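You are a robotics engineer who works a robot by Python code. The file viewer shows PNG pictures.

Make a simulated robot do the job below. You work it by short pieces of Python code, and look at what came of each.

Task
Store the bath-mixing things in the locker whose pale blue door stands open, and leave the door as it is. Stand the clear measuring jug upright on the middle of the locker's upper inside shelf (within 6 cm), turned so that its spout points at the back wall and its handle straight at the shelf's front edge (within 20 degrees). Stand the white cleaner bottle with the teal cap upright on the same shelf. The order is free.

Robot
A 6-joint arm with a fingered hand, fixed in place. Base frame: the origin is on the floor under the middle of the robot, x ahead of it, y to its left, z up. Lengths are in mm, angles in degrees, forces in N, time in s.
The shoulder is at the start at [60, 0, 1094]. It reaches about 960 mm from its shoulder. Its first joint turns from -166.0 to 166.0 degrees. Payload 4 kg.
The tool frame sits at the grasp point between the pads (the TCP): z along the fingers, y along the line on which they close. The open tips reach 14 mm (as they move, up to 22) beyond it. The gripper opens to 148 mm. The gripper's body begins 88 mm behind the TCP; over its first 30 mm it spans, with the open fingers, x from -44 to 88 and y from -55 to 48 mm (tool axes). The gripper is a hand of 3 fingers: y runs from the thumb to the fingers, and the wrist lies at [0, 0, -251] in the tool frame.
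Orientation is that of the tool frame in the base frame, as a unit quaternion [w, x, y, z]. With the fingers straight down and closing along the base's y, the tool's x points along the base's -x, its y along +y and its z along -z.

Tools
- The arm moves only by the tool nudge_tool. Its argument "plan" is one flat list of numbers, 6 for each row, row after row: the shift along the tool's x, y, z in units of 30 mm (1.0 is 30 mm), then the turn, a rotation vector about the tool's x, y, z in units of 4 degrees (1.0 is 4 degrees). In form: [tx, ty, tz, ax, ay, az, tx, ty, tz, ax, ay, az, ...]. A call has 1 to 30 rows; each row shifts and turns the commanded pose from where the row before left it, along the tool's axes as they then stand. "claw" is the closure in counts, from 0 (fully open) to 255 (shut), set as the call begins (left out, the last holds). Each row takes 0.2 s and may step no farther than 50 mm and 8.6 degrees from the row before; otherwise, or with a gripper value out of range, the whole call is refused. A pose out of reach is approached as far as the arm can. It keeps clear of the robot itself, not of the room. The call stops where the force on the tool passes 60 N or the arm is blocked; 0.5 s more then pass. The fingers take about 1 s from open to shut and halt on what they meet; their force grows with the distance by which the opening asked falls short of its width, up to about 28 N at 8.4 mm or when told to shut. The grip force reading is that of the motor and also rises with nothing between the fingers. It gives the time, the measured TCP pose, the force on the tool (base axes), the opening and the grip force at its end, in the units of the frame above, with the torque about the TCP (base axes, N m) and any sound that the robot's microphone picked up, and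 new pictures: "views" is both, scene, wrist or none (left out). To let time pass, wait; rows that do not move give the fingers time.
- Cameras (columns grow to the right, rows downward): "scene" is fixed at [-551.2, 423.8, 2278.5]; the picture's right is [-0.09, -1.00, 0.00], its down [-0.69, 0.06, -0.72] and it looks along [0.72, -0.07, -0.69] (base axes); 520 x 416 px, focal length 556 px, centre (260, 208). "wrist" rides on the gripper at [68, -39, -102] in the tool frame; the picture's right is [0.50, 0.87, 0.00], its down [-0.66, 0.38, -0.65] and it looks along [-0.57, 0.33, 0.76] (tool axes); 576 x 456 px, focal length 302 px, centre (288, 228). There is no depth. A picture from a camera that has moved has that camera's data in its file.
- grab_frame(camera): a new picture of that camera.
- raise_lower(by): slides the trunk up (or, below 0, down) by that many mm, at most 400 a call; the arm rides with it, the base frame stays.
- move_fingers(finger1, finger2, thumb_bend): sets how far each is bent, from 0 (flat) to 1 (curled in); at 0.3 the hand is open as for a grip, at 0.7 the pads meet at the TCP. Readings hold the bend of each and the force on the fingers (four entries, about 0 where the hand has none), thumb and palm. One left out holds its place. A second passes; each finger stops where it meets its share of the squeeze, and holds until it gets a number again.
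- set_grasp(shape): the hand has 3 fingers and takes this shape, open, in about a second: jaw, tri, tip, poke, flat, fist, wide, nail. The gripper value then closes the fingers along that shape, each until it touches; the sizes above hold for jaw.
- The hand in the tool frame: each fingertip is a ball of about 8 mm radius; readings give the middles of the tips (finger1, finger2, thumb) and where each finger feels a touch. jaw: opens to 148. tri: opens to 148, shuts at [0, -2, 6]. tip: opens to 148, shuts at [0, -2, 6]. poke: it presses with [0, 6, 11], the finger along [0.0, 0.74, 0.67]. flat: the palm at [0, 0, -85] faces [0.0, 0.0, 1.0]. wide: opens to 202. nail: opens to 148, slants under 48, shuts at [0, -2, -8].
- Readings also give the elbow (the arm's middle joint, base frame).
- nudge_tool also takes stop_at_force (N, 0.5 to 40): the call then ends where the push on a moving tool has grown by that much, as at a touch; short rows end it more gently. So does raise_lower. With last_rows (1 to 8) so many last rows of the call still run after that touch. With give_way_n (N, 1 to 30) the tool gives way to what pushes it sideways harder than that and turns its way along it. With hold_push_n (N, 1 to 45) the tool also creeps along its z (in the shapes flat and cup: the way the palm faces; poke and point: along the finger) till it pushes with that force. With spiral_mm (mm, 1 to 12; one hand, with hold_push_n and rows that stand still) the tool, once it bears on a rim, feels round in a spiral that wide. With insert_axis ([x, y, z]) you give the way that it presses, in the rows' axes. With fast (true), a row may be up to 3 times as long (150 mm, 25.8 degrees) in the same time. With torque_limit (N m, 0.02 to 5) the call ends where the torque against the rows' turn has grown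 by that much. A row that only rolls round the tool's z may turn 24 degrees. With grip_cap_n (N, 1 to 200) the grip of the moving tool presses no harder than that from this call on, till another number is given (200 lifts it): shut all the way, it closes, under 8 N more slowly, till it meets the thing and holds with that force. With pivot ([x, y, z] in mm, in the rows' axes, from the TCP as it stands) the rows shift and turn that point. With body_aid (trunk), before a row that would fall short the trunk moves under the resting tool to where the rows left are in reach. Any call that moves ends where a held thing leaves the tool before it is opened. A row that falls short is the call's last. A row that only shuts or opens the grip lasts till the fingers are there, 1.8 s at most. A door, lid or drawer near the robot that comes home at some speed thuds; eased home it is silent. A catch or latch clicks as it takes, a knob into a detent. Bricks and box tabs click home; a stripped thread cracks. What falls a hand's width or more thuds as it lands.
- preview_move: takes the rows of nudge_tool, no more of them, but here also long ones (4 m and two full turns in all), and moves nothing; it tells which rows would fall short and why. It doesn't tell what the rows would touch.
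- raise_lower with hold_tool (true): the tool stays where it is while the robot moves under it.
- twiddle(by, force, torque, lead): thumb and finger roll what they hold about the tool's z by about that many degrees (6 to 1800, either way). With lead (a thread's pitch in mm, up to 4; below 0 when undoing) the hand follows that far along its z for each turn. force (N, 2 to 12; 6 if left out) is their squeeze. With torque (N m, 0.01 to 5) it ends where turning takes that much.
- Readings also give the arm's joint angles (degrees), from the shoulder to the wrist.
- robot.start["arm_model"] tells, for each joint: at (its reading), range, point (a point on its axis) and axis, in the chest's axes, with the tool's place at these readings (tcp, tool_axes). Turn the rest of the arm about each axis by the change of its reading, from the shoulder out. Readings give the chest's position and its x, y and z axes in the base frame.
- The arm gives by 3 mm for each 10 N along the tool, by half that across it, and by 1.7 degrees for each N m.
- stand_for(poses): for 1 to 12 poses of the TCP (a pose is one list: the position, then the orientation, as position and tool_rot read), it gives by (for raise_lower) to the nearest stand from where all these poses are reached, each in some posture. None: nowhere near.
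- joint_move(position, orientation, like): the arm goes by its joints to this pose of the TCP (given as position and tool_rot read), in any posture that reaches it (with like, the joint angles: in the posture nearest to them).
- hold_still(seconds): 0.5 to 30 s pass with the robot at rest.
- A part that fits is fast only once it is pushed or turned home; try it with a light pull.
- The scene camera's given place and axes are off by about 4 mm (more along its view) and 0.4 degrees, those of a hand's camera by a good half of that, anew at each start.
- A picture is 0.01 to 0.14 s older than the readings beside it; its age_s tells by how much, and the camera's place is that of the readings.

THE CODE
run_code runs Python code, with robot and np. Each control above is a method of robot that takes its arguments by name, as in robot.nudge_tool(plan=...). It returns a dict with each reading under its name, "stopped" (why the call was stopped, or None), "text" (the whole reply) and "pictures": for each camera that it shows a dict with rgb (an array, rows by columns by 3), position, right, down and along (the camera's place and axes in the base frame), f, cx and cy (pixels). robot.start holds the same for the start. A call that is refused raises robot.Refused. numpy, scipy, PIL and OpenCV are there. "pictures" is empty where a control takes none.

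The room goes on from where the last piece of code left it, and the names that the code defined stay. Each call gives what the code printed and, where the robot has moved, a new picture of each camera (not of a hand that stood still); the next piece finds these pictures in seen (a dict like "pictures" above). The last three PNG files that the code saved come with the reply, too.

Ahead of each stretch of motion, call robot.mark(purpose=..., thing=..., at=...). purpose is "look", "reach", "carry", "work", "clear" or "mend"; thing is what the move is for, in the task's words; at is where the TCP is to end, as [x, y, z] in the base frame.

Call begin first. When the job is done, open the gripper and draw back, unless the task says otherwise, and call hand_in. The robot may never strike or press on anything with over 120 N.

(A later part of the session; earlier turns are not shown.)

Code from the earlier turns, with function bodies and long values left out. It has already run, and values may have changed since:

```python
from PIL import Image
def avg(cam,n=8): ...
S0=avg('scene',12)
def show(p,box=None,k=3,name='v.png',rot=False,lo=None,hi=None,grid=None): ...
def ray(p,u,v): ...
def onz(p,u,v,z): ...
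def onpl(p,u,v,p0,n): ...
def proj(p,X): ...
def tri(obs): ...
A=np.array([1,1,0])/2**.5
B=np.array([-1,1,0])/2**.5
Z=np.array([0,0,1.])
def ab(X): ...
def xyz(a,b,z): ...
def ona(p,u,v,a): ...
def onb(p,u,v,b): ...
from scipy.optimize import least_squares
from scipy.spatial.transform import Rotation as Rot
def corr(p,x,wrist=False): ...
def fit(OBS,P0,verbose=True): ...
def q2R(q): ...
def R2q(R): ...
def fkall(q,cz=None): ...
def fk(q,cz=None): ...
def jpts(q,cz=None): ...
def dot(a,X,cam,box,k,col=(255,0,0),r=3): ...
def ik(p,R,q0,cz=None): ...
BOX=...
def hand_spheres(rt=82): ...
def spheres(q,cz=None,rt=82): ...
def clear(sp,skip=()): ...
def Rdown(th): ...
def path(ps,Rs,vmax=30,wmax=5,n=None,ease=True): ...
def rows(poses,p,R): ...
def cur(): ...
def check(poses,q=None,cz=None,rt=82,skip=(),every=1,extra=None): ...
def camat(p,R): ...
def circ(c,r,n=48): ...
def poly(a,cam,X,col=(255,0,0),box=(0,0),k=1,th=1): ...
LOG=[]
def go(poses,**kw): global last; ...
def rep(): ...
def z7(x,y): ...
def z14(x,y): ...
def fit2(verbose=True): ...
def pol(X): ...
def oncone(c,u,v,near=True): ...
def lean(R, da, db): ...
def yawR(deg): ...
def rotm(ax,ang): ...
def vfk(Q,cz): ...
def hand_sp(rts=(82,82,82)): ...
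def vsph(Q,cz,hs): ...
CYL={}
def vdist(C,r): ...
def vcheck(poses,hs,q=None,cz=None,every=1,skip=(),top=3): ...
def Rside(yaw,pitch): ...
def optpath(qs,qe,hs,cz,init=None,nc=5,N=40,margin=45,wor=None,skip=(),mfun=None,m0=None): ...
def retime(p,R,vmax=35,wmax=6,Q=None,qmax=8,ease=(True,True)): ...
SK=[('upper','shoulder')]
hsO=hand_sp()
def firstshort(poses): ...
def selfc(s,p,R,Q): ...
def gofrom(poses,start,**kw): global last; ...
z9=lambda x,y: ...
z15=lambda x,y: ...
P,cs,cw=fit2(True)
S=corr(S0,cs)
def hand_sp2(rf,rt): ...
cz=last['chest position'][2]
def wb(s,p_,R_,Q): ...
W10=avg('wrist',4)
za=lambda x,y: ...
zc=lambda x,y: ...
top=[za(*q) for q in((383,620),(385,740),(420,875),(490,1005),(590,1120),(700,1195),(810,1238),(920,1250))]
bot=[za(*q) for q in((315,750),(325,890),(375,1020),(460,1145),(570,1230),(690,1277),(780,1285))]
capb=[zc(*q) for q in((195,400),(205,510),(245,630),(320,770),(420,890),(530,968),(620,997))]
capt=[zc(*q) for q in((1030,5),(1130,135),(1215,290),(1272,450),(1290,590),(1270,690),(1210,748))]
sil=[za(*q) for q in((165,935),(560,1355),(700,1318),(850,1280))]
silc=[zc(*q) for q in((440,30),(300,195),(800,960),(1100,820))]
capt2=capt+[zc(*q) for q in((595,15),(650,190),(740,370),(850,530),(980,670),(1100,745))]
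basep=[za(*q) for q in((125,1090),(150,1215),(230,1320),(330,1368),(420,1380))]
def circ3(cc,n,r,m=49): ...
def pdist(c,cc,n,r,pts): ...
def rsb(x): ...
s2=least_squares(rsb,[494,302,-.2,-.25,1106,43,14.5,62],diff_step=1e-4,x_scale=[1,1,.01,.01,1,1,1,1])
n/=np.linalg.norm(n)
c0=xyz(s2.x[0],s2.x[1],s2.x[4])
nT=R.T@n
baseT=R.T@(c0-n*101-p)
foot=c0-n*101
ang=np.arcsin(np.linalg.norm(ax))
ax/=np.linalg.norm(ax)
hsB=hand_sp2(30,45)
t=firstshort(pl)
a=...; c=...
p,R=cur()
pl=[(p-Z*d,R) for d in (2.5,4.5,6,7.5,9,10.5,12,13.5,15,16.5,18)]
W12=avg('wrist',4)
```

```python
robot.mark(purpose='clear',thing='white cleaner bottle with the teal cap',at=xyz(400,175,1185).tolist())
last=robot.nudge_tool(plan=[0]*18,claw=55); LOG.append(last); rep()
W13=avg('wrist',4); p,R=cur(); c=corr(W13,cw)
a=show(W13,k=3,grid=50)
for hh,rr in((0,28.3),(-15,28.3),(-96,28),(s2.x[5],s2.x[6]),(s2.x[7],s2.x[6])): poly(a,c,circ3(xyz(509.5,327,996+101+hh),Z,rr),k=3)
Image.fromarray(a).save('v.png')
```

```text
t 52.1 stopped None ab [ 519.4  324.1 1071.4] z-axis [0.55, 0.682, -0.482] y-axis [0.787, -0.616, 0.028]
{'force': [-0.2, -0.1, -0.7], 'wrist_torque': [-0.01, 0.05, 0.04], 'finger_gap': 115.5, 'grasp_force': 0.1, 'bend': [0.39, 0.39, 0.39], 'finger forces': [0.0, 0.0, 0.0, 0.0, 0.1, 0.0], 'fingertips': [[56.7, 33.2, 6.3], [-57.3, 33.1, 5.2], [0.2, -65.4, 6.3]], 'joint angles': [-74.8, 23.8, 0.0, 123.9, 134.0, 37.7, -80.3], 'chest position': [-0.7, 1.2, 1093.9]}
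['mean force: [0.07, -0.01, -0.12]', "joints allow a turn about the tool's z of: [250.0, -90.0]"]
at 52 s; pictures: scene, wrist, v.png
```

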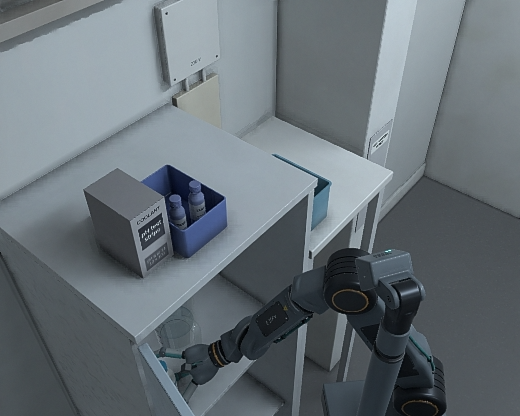

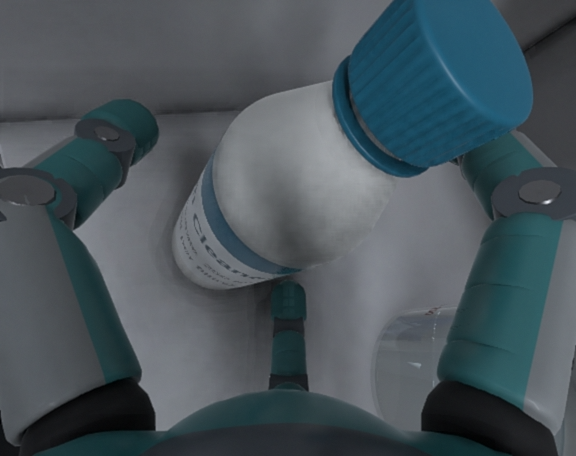

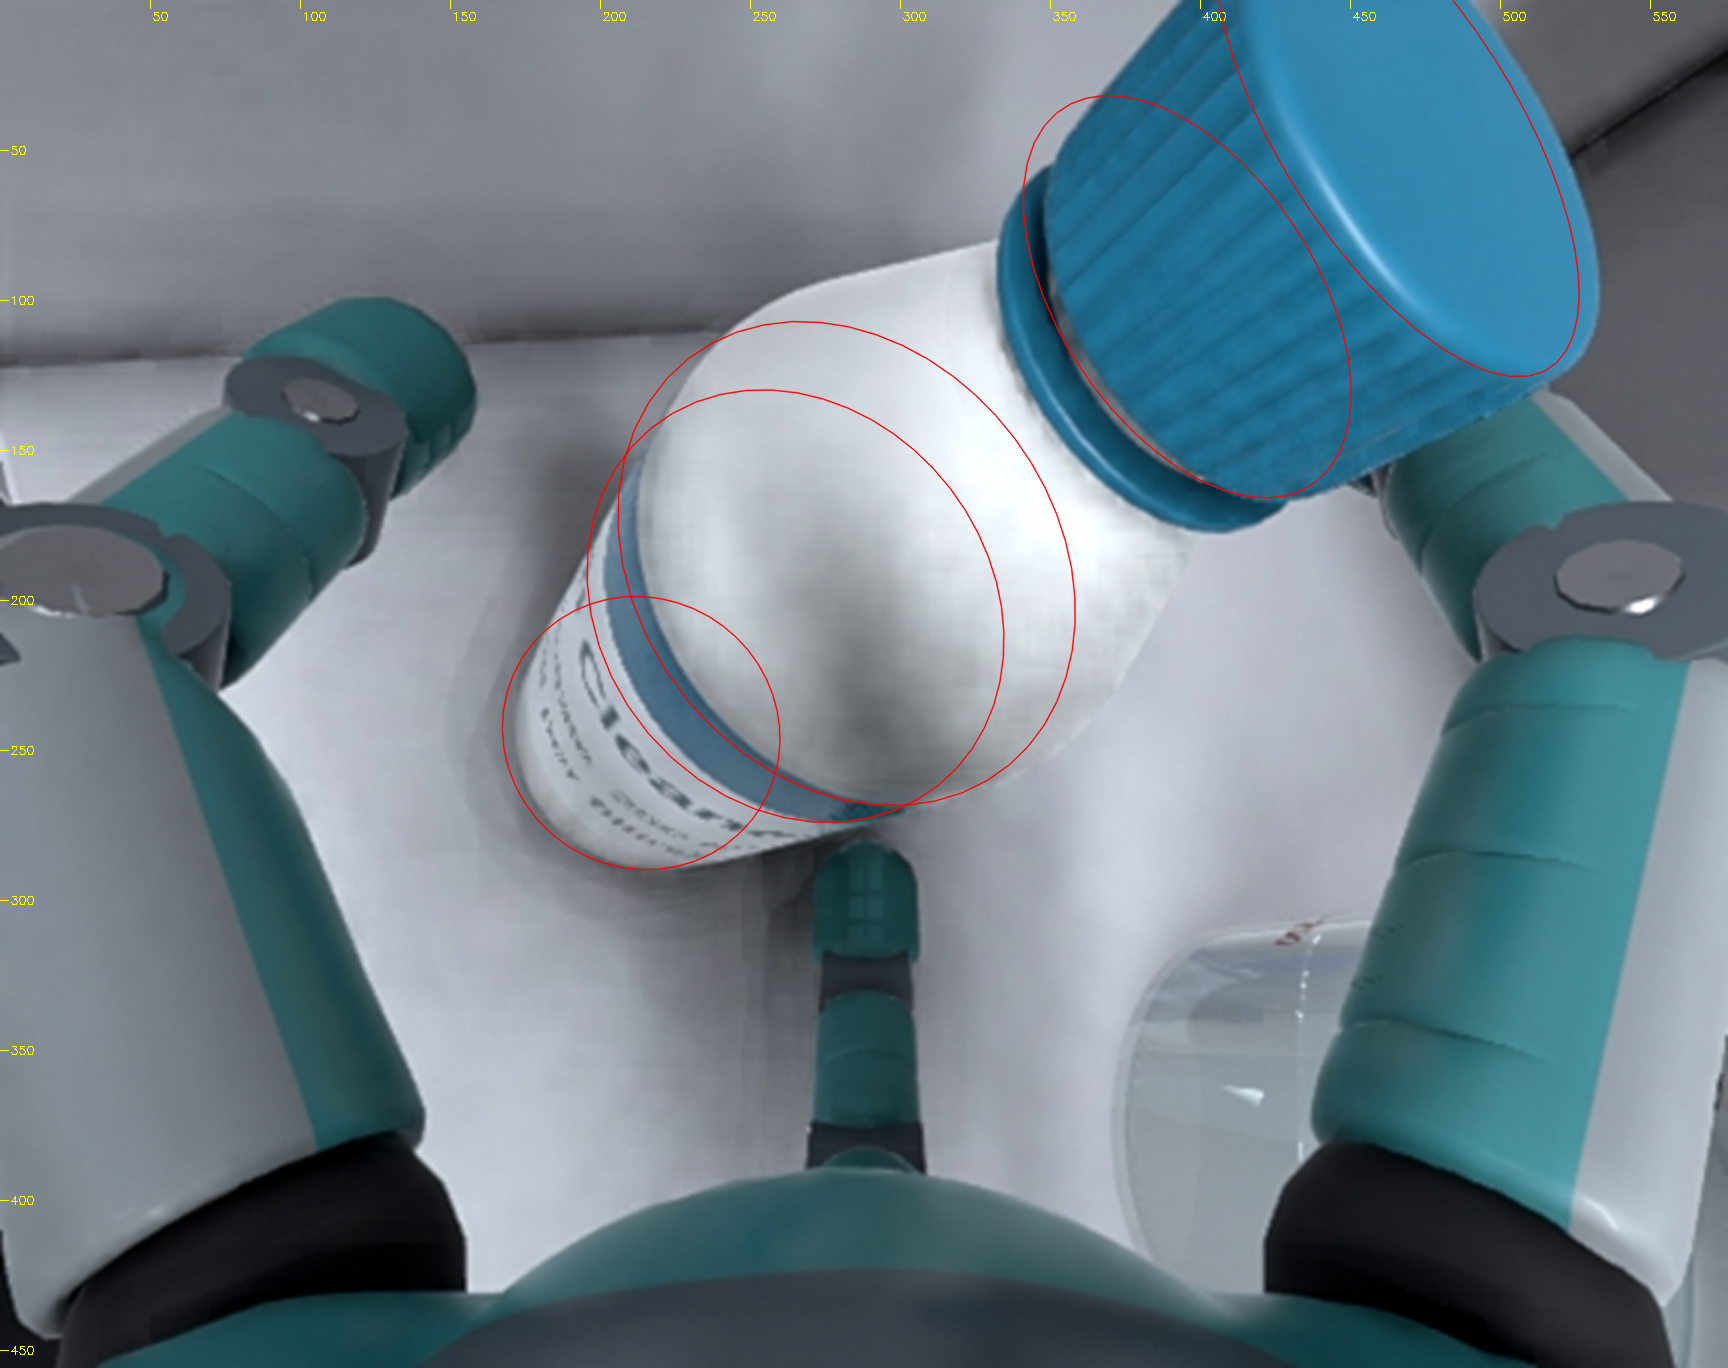

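```python
CYL['bot']=(510.3,326.5,28.5,996,1108); CYL['botneck']=(510.3,326.5,22,1108,1122); CYL['botcap']=(510.3,326.5,16,1122,1160)
p,R=cur()
pa=path([p,p-R[:,2]*35+R[:,1]*4,p-R[:,2]*95+R[:,1]*2],[R,R,R],vmax=20,ease=False)
pa=[(p-R[:,2]*d+R[:,1]*y,R) for d,y in((5,1.5),(17,3.5),(35,4.5),(57,4),(80,2))]
Qa=vcheck(pa,hand_sp2(66,66),skip=SK)
pF,RF=xyz(335,150,1185),Rside(50,50)
qF,e=ik(pF,RF,Qa[-1],cz); print(qF,e)
Q,pp,RR=optpath(Qa[-1],qF,hsO,cz,nc=3,N=25,skip=SK,wor=selfc)
pb=retime(pp,RR,Q=Q,ease=(False,True),vmax=30,wmax=6,qmax=7)
vcheck(pb,hand_sp2(82,82),q=Qa[-1],skip=SK); print(firstshort(pa+pb))
```

```text
0 [ 518  320 1074] yaw 51 pitch 29 [-75  23 125 134  38 -81]  finger-bot:11 finger-shelf:15 finger-botcap:16
1 [ 513  310 1080] yaw 51 pitch 29 [-74  22 126 132  38 -80]  finger-bot:15 finger-botneck:17 finger-botcap:19
2 [ 504  297 1088] yaw 51 pitch 29 [-73  19 128 130  38 -79]  finger-botneck:16 finger-botcap:18 finger-bot:18
3 [ 491  283 1099] yaw 51 pitch 29 [-71  16 131 128  38 -77]  finger-botcap:19 finger-botneck:24 finger-bot:29
4 [ 477  268 1110] yaw 51 pitch 29 [-70  13 133 125  38 -75]  finger-botcap:27 finger-handle:36 finger-botneck:37
[-65.1 -19.9   0.  134.8  24.7  39.5  25.9] 0.00040712324850030113
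0 [ 468  261 1115] yaw 53 pitch 30 [-69  11 134 119  38 -68]  finger-handle:33 finger-botcap:36 finger-shelf:44
1 [ 459  254 1121] yaw 54 pitch 31 [-68   9 135 113  37 -62]  finger-handle:40 finger-botcap:42 finger-shelf:49
2 [ 449  246 1126] yaw 55 pitch 32 [-67   7 135 106  37 -55]  finger-handle:49 finger-botcap:50 finger-shelf:54
3 [ 440  239 1132] yaw 56 pitch 33 [-66   5 135 100  36 -48]  finger-botcap:57 finger-handle:60 finger-shelf:60
4 [ 431  231 1137] yaw 57 pitch 34 [-65   3 135  93  36 -41]  finger-shelf:65 finger-botcap:66 finger-handle:70
5 [ 422  223 1142] yaw 58 pitch 36 [-64   1 135  86  36 -35]  finger-shelf:71 finger-handle:72 wrist-sideR:74
6 [ 413  216 1147] yaw 58 pitch 37 [-63  -1 135  79  35 -28]  wrist-sideR:74 finger-handle:76 finger-shelf:77
7 [ 404  208 1152] yaw 58 pitch 39 [-63  -4 135  73  35 -22]  wrist-sideR:75 finger-handle:80 finger-shelf:84
8 [ 395  200 1157] yaw 58 pitch 40 [-63  -6 135  66  36 -15]  wrist-sideR:77 finger-handle:86 finger-shelf:92
9 [ 385  192 1162] yaw 58 pitch 42 [-63  -8 135  59  36  -8]  wrist-sideR:82 finger-handle:93 hand-sideR:96
10 [ 376  184 1167] yaw 57 pitch 44 [-63 -10 135  52  36  -2]  wrist-sideR:87 hand-sideR:99 finger-handle:101
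11 [ 366  176 1171] yaw 56 pitch 45 [-63 -12 135  46  37   5]  wrist-sideR:94 hand-sideR:103 finger-handle:110
12 [ 356  168 1176] yaw 54 pitch 47 [-63 -15 135  39  38  12]  wrist-sideR:103 hand-sideR:108 finger-handle:120
13 [ 346  159 1181] yaw 53 pitch 48 [-64 -17 135  32  38  18]  wrist-sideR:112 hand-sideR:115 wrist-top:125
14 [ 338  153 1184] yaw 51 pitch 50 [-65 -19 135  27  39  24]  wrist-sideR:120 hand-sideR:120 finger-sideR:127
15 [ 335  150 1186] yaw 50 pitch 50 [-65 -20 135  25  39  26]  hand-sideR:123 wrist-sideR:123 finger-sideR:127
(None, 'every row is in reach')
at 52 s; pictures: scene, wrist
```

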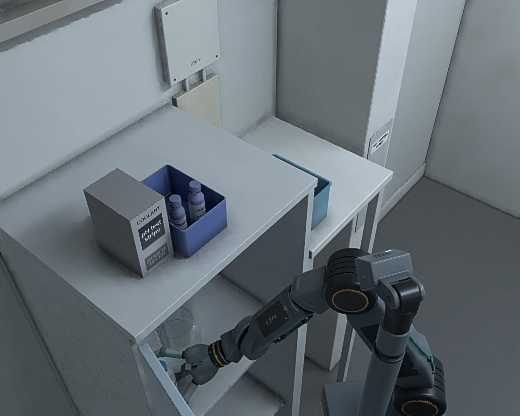

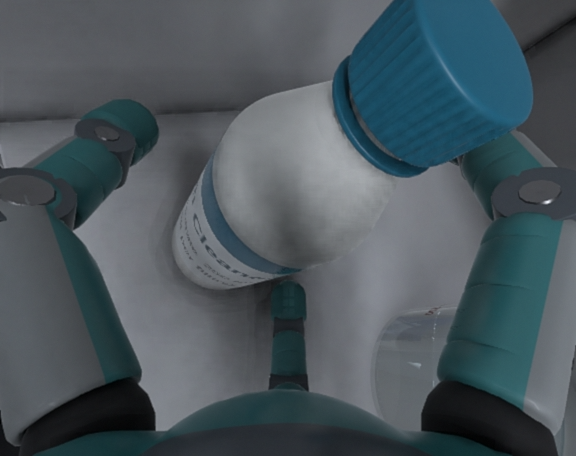

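```python
pF,RF=xyz(368,172,1195),Rside(52,33)
pb=path([pa[-1][0],pF],[pa[-1][1],RF],vmax=22,wmax=6)
Qb=vcheck(pb,hsO,q=Qa[-1],skip=SK); t=firstshort(pa+pb); print(t)
if t[0] is None and Qb[:,3].max()<144:
    robot.mark(purpose='clear',thing='white cleaner bottle with the teal cap',at=pF.tolist())
    go(pa+pb[:2])
    if last['stopped'] is None: gofrom(pb[2:],pb[1],claw=0)
    W14=avg('wrist',6); S14=avg('scene',8); c=corr(W14,cw)
    a=show(W14,k=3,grid=50)
    for hh,rr in((0,28.3),(-96,28),(61.5,15)): poly(a,c,circ3(xyz(510.3,326.5,996+101+hh),Z,rr),k=3)
    for z,r in((996,49),(1142,60)): poly(a,c,circ(xyz(626,180,z),r),k=3)
    Image.fromarray(a).save('v.png')
    b=show(S14,(110,250,310,416),k=7,name='b.png',grid=20)
```

```text
0 [ 472  264 1114] yaw 51 pitch 29 [-70  11 134 124  38 -74]  finger-handle:30 finger-botcap:35 finger-shelf:44
1 [ 462  255 1121] yaw 51 pitch 29 [-69   9 135 122  37 -71]  finger-handle:35 finger-botcap:43 finger-shelf:52
2 [ 449  244 1132] yaw 51 pitch 30 [-68   5 137 118  35 -66]  finger-handle:47 finger-botcap:58 finger-shelf:63
3 [ 436  232 1142] yaw 51 pitch 30 [-67   2 138 112  34 -61]  finger-handle:61 finger-shelf:73 finger-botcap:74
4 [ 423  220 1153] yaw 52 pitch 31 [-66  -2 140 106  33 -54]  finger-handle:75 finger-shelf:84 wrist-sideR:91
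5 [ 409  208 1163] yaw 52 pitch 31 [-65  -5 140  99  33 -47]  finger-handle:89 wrist-sideR:92 finger-shelf:94
6 [ 396  197 1173] yaw 52 pitch 32 [-63  -9 141  91  33 -40]  wrist-sideR:96 hand-sideR:103 finger-handle:104
7 [ 383  185 1184] yaw 52 pitch 32 [-61 -13 142  83  34 -32]  wrist-sideR:101 hand-sideR:103 finger-shelf:118
8 [ 373  176 1191] yaw 52 pitch 33 [-60 -15 142  77  36 -27]  hand-sideR:105 wrist-sideR:106 finger-shelf:128
9 [ 368  172 1195] yaw 52 pitch 33 [-59 -16 142  74  36 -24]  hand-sideR:106 wrist-sideR:109 finger-shelf:133
(None, 'every row is in reach')
t 54.2 stopped None ab [ 464.1  255.9 1121.5] z-axis [0.545, 0.677, -0.495] y-axis [0.786, -0.618, 0.02]
{'force': [-0.2, -0.2, 0.4], 'wrist_torque': [0.0, -0.02, -0.02], 'finger_gap': 115.5, 'grasp_force': 0.2, 'bend': [0.39, 0.39, 0.39], 'finger forces': [0.0, 0.0, 0.1, 0.0, 0.1, 0.0], 'fingertips': [[56.7, 33.2, 6.3], [-57.3, 33.1, 5.2], [0.2, -65.4, 6.3]], 'joint angles': [-68.9, 8.7, 0.0, 135.0, 120.2, 36.2, -68.8], 'chest position': [-0.8, 0.9, 1093.9]}
["joints allow a turn about the tool's z of: [240.0, -100.0]"]
t 56.3 stopped None ab [ 368.8  173.7 1197. ] z-axis [0.516, 0.659, -0.547] y-axis [0.788, -0.615, 0.002]
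{'force': [0.3, 0.7, -0.9], 'wrist_torque': [-0.02, -0.02, 0.03], 'finger_gap': 147.2, 'grasp_force': 0.1, 'bend': [0.3, 0.3, 0.31], 'finger forces': [0.0, 0.1, 0.1, 0.0, 0.1, 0.0], 'fingertips': [[70.2, 40.6, 5.6], [-71.3, 41.2, 6.1], [0.3, -81.9, 6.1]], 'joint angles': [-58.6, -16.4, 0.0, 141.2, 72.7, 36.7, -23.5], 'chest position': [-0.4, 1.1, 1093.1]}
["joints allow a turn about the tool's z of: [190.0, -150.0]"]
at 56 s; pictures: scene, wrist, v.png, b.png
```

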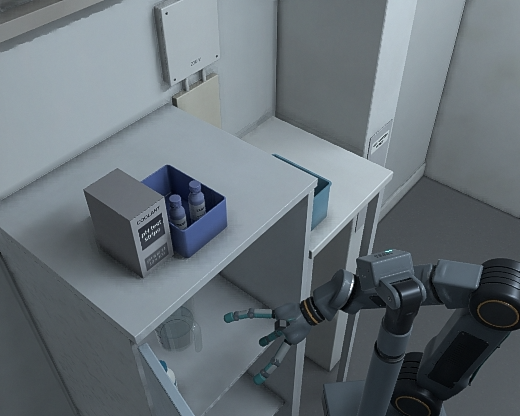

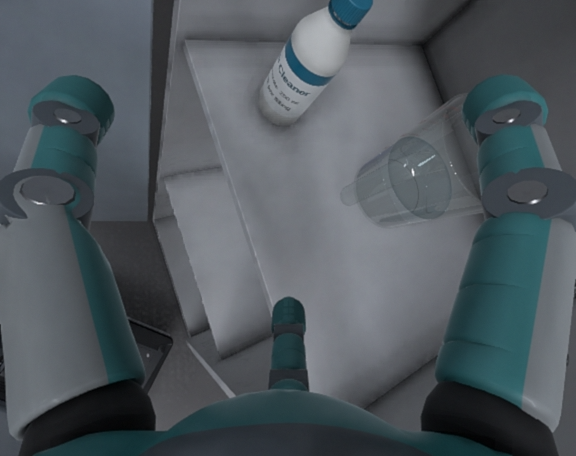

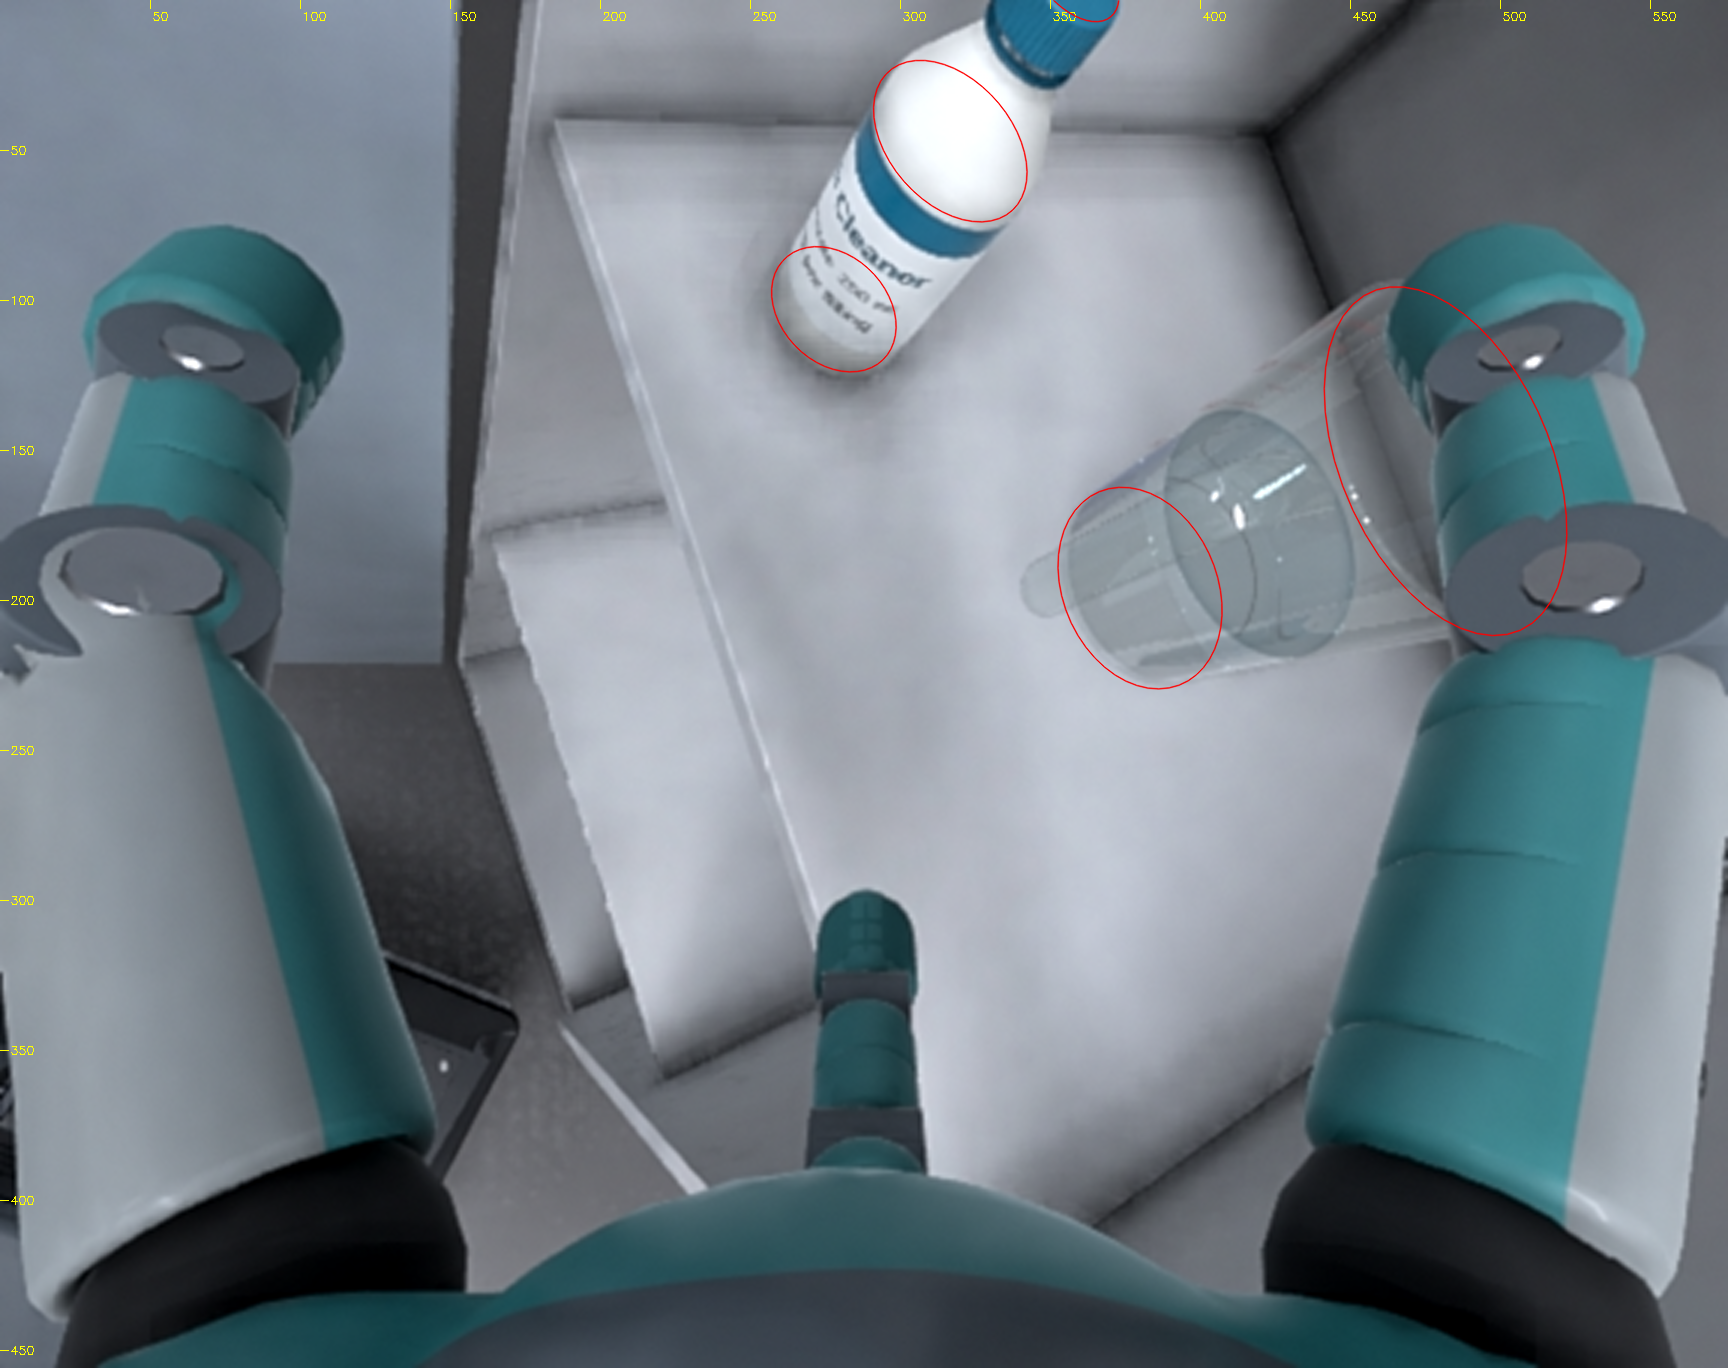

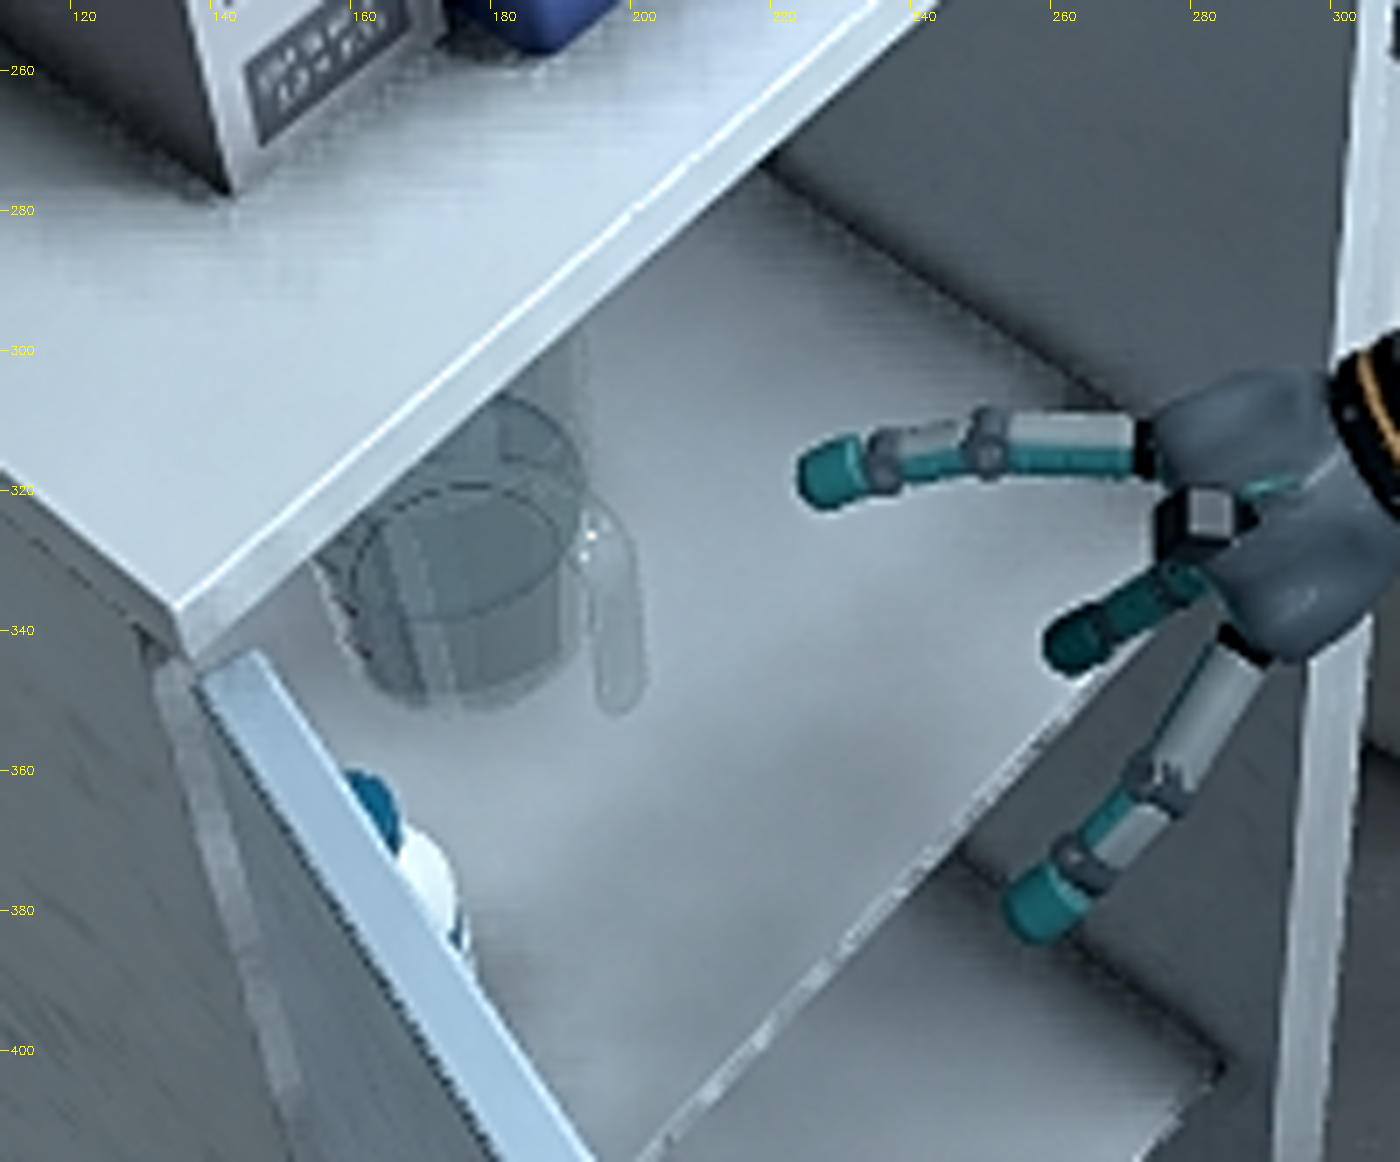

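```python
FL=ab(onz(c,555/3,121/3,996)); BL=ab(onz(c,1268/3,136/3,996)); Rr=ab(onz(c,1200/3,1148/3,996)); print(FL,BL,Rr)
mid=np.array([(FL[0]+BL[0])/2,((FL[1]+BL[1])/2+Rr[1])/2]); print('middle',mid)
wp=[(1166,510),(1185,440),(1235,410),(1300,440),(1345,520),(1350,600),(1300,657),(1235,635),(1185,575)]
sj=least_squares(lambda x:[np.linalg.norm(ab(onz(c,u/3,v/3,x[2]))[:2]-x[:2])-51.9 for u,v in wp],[626,180,1064]); print('liquid surface',sj.x,'was z',round(P['jzw'],1),'offset',np.linalg.norm(sj.x[:2]-mid).round(1))
X,e=tri([(c,1045/3,588/3),(S,110+617/7,250+693/7)]); d=ab(X)[:2]-sj.x[:2]; print('handle end',ab(X),e,'off straight by',np.degrees(np.arctan2(d[1],-d[0])).round(1))
g0,g1=S0['rgb'],S14['rgb']; g1=g1*g0[:100].mean()/g1[:100].mean()
Image.fromarray(np.clip(np.abs(g0-g1)*4,0,255).astype(np.uint8)).resize((1040,832)).save('d.png')
print([l for r_ in LOG for l in r_['text'].split('\n') if 'sound' in l.lower() or 'thud' in l.lower()])
```

```text
[421.3 413.1 996. ] [842.2 415.5 996. ] [549.4 -51.7 996. ]
middle [631.7 181.3]
liquid surface [ 631.   181.9 1063.2] was z 1064.7 offset 1.0
handle end [ 538.6  187.6 1032. ] [array([-1. , -0.1]), array([-0.1, -0.4])] off straight by 3.6
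[]
at 56 s; pictures: d.png
```

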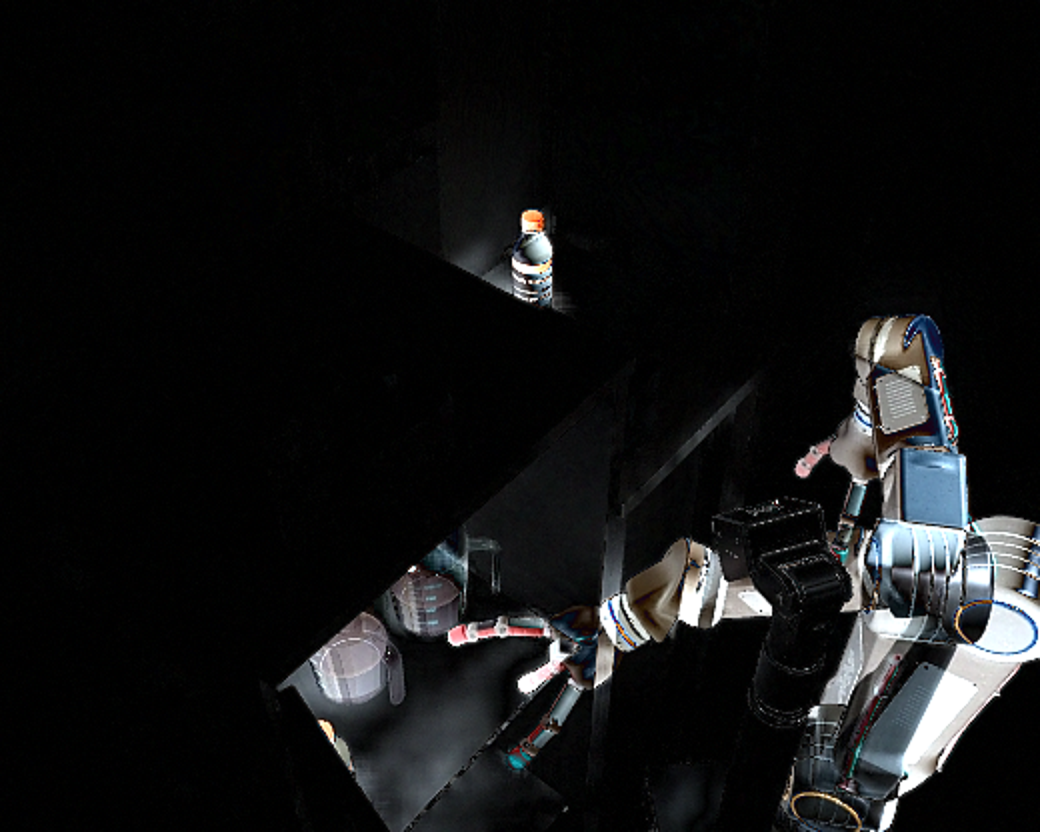

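Request:
hand_in()

```text
Handed in.
```

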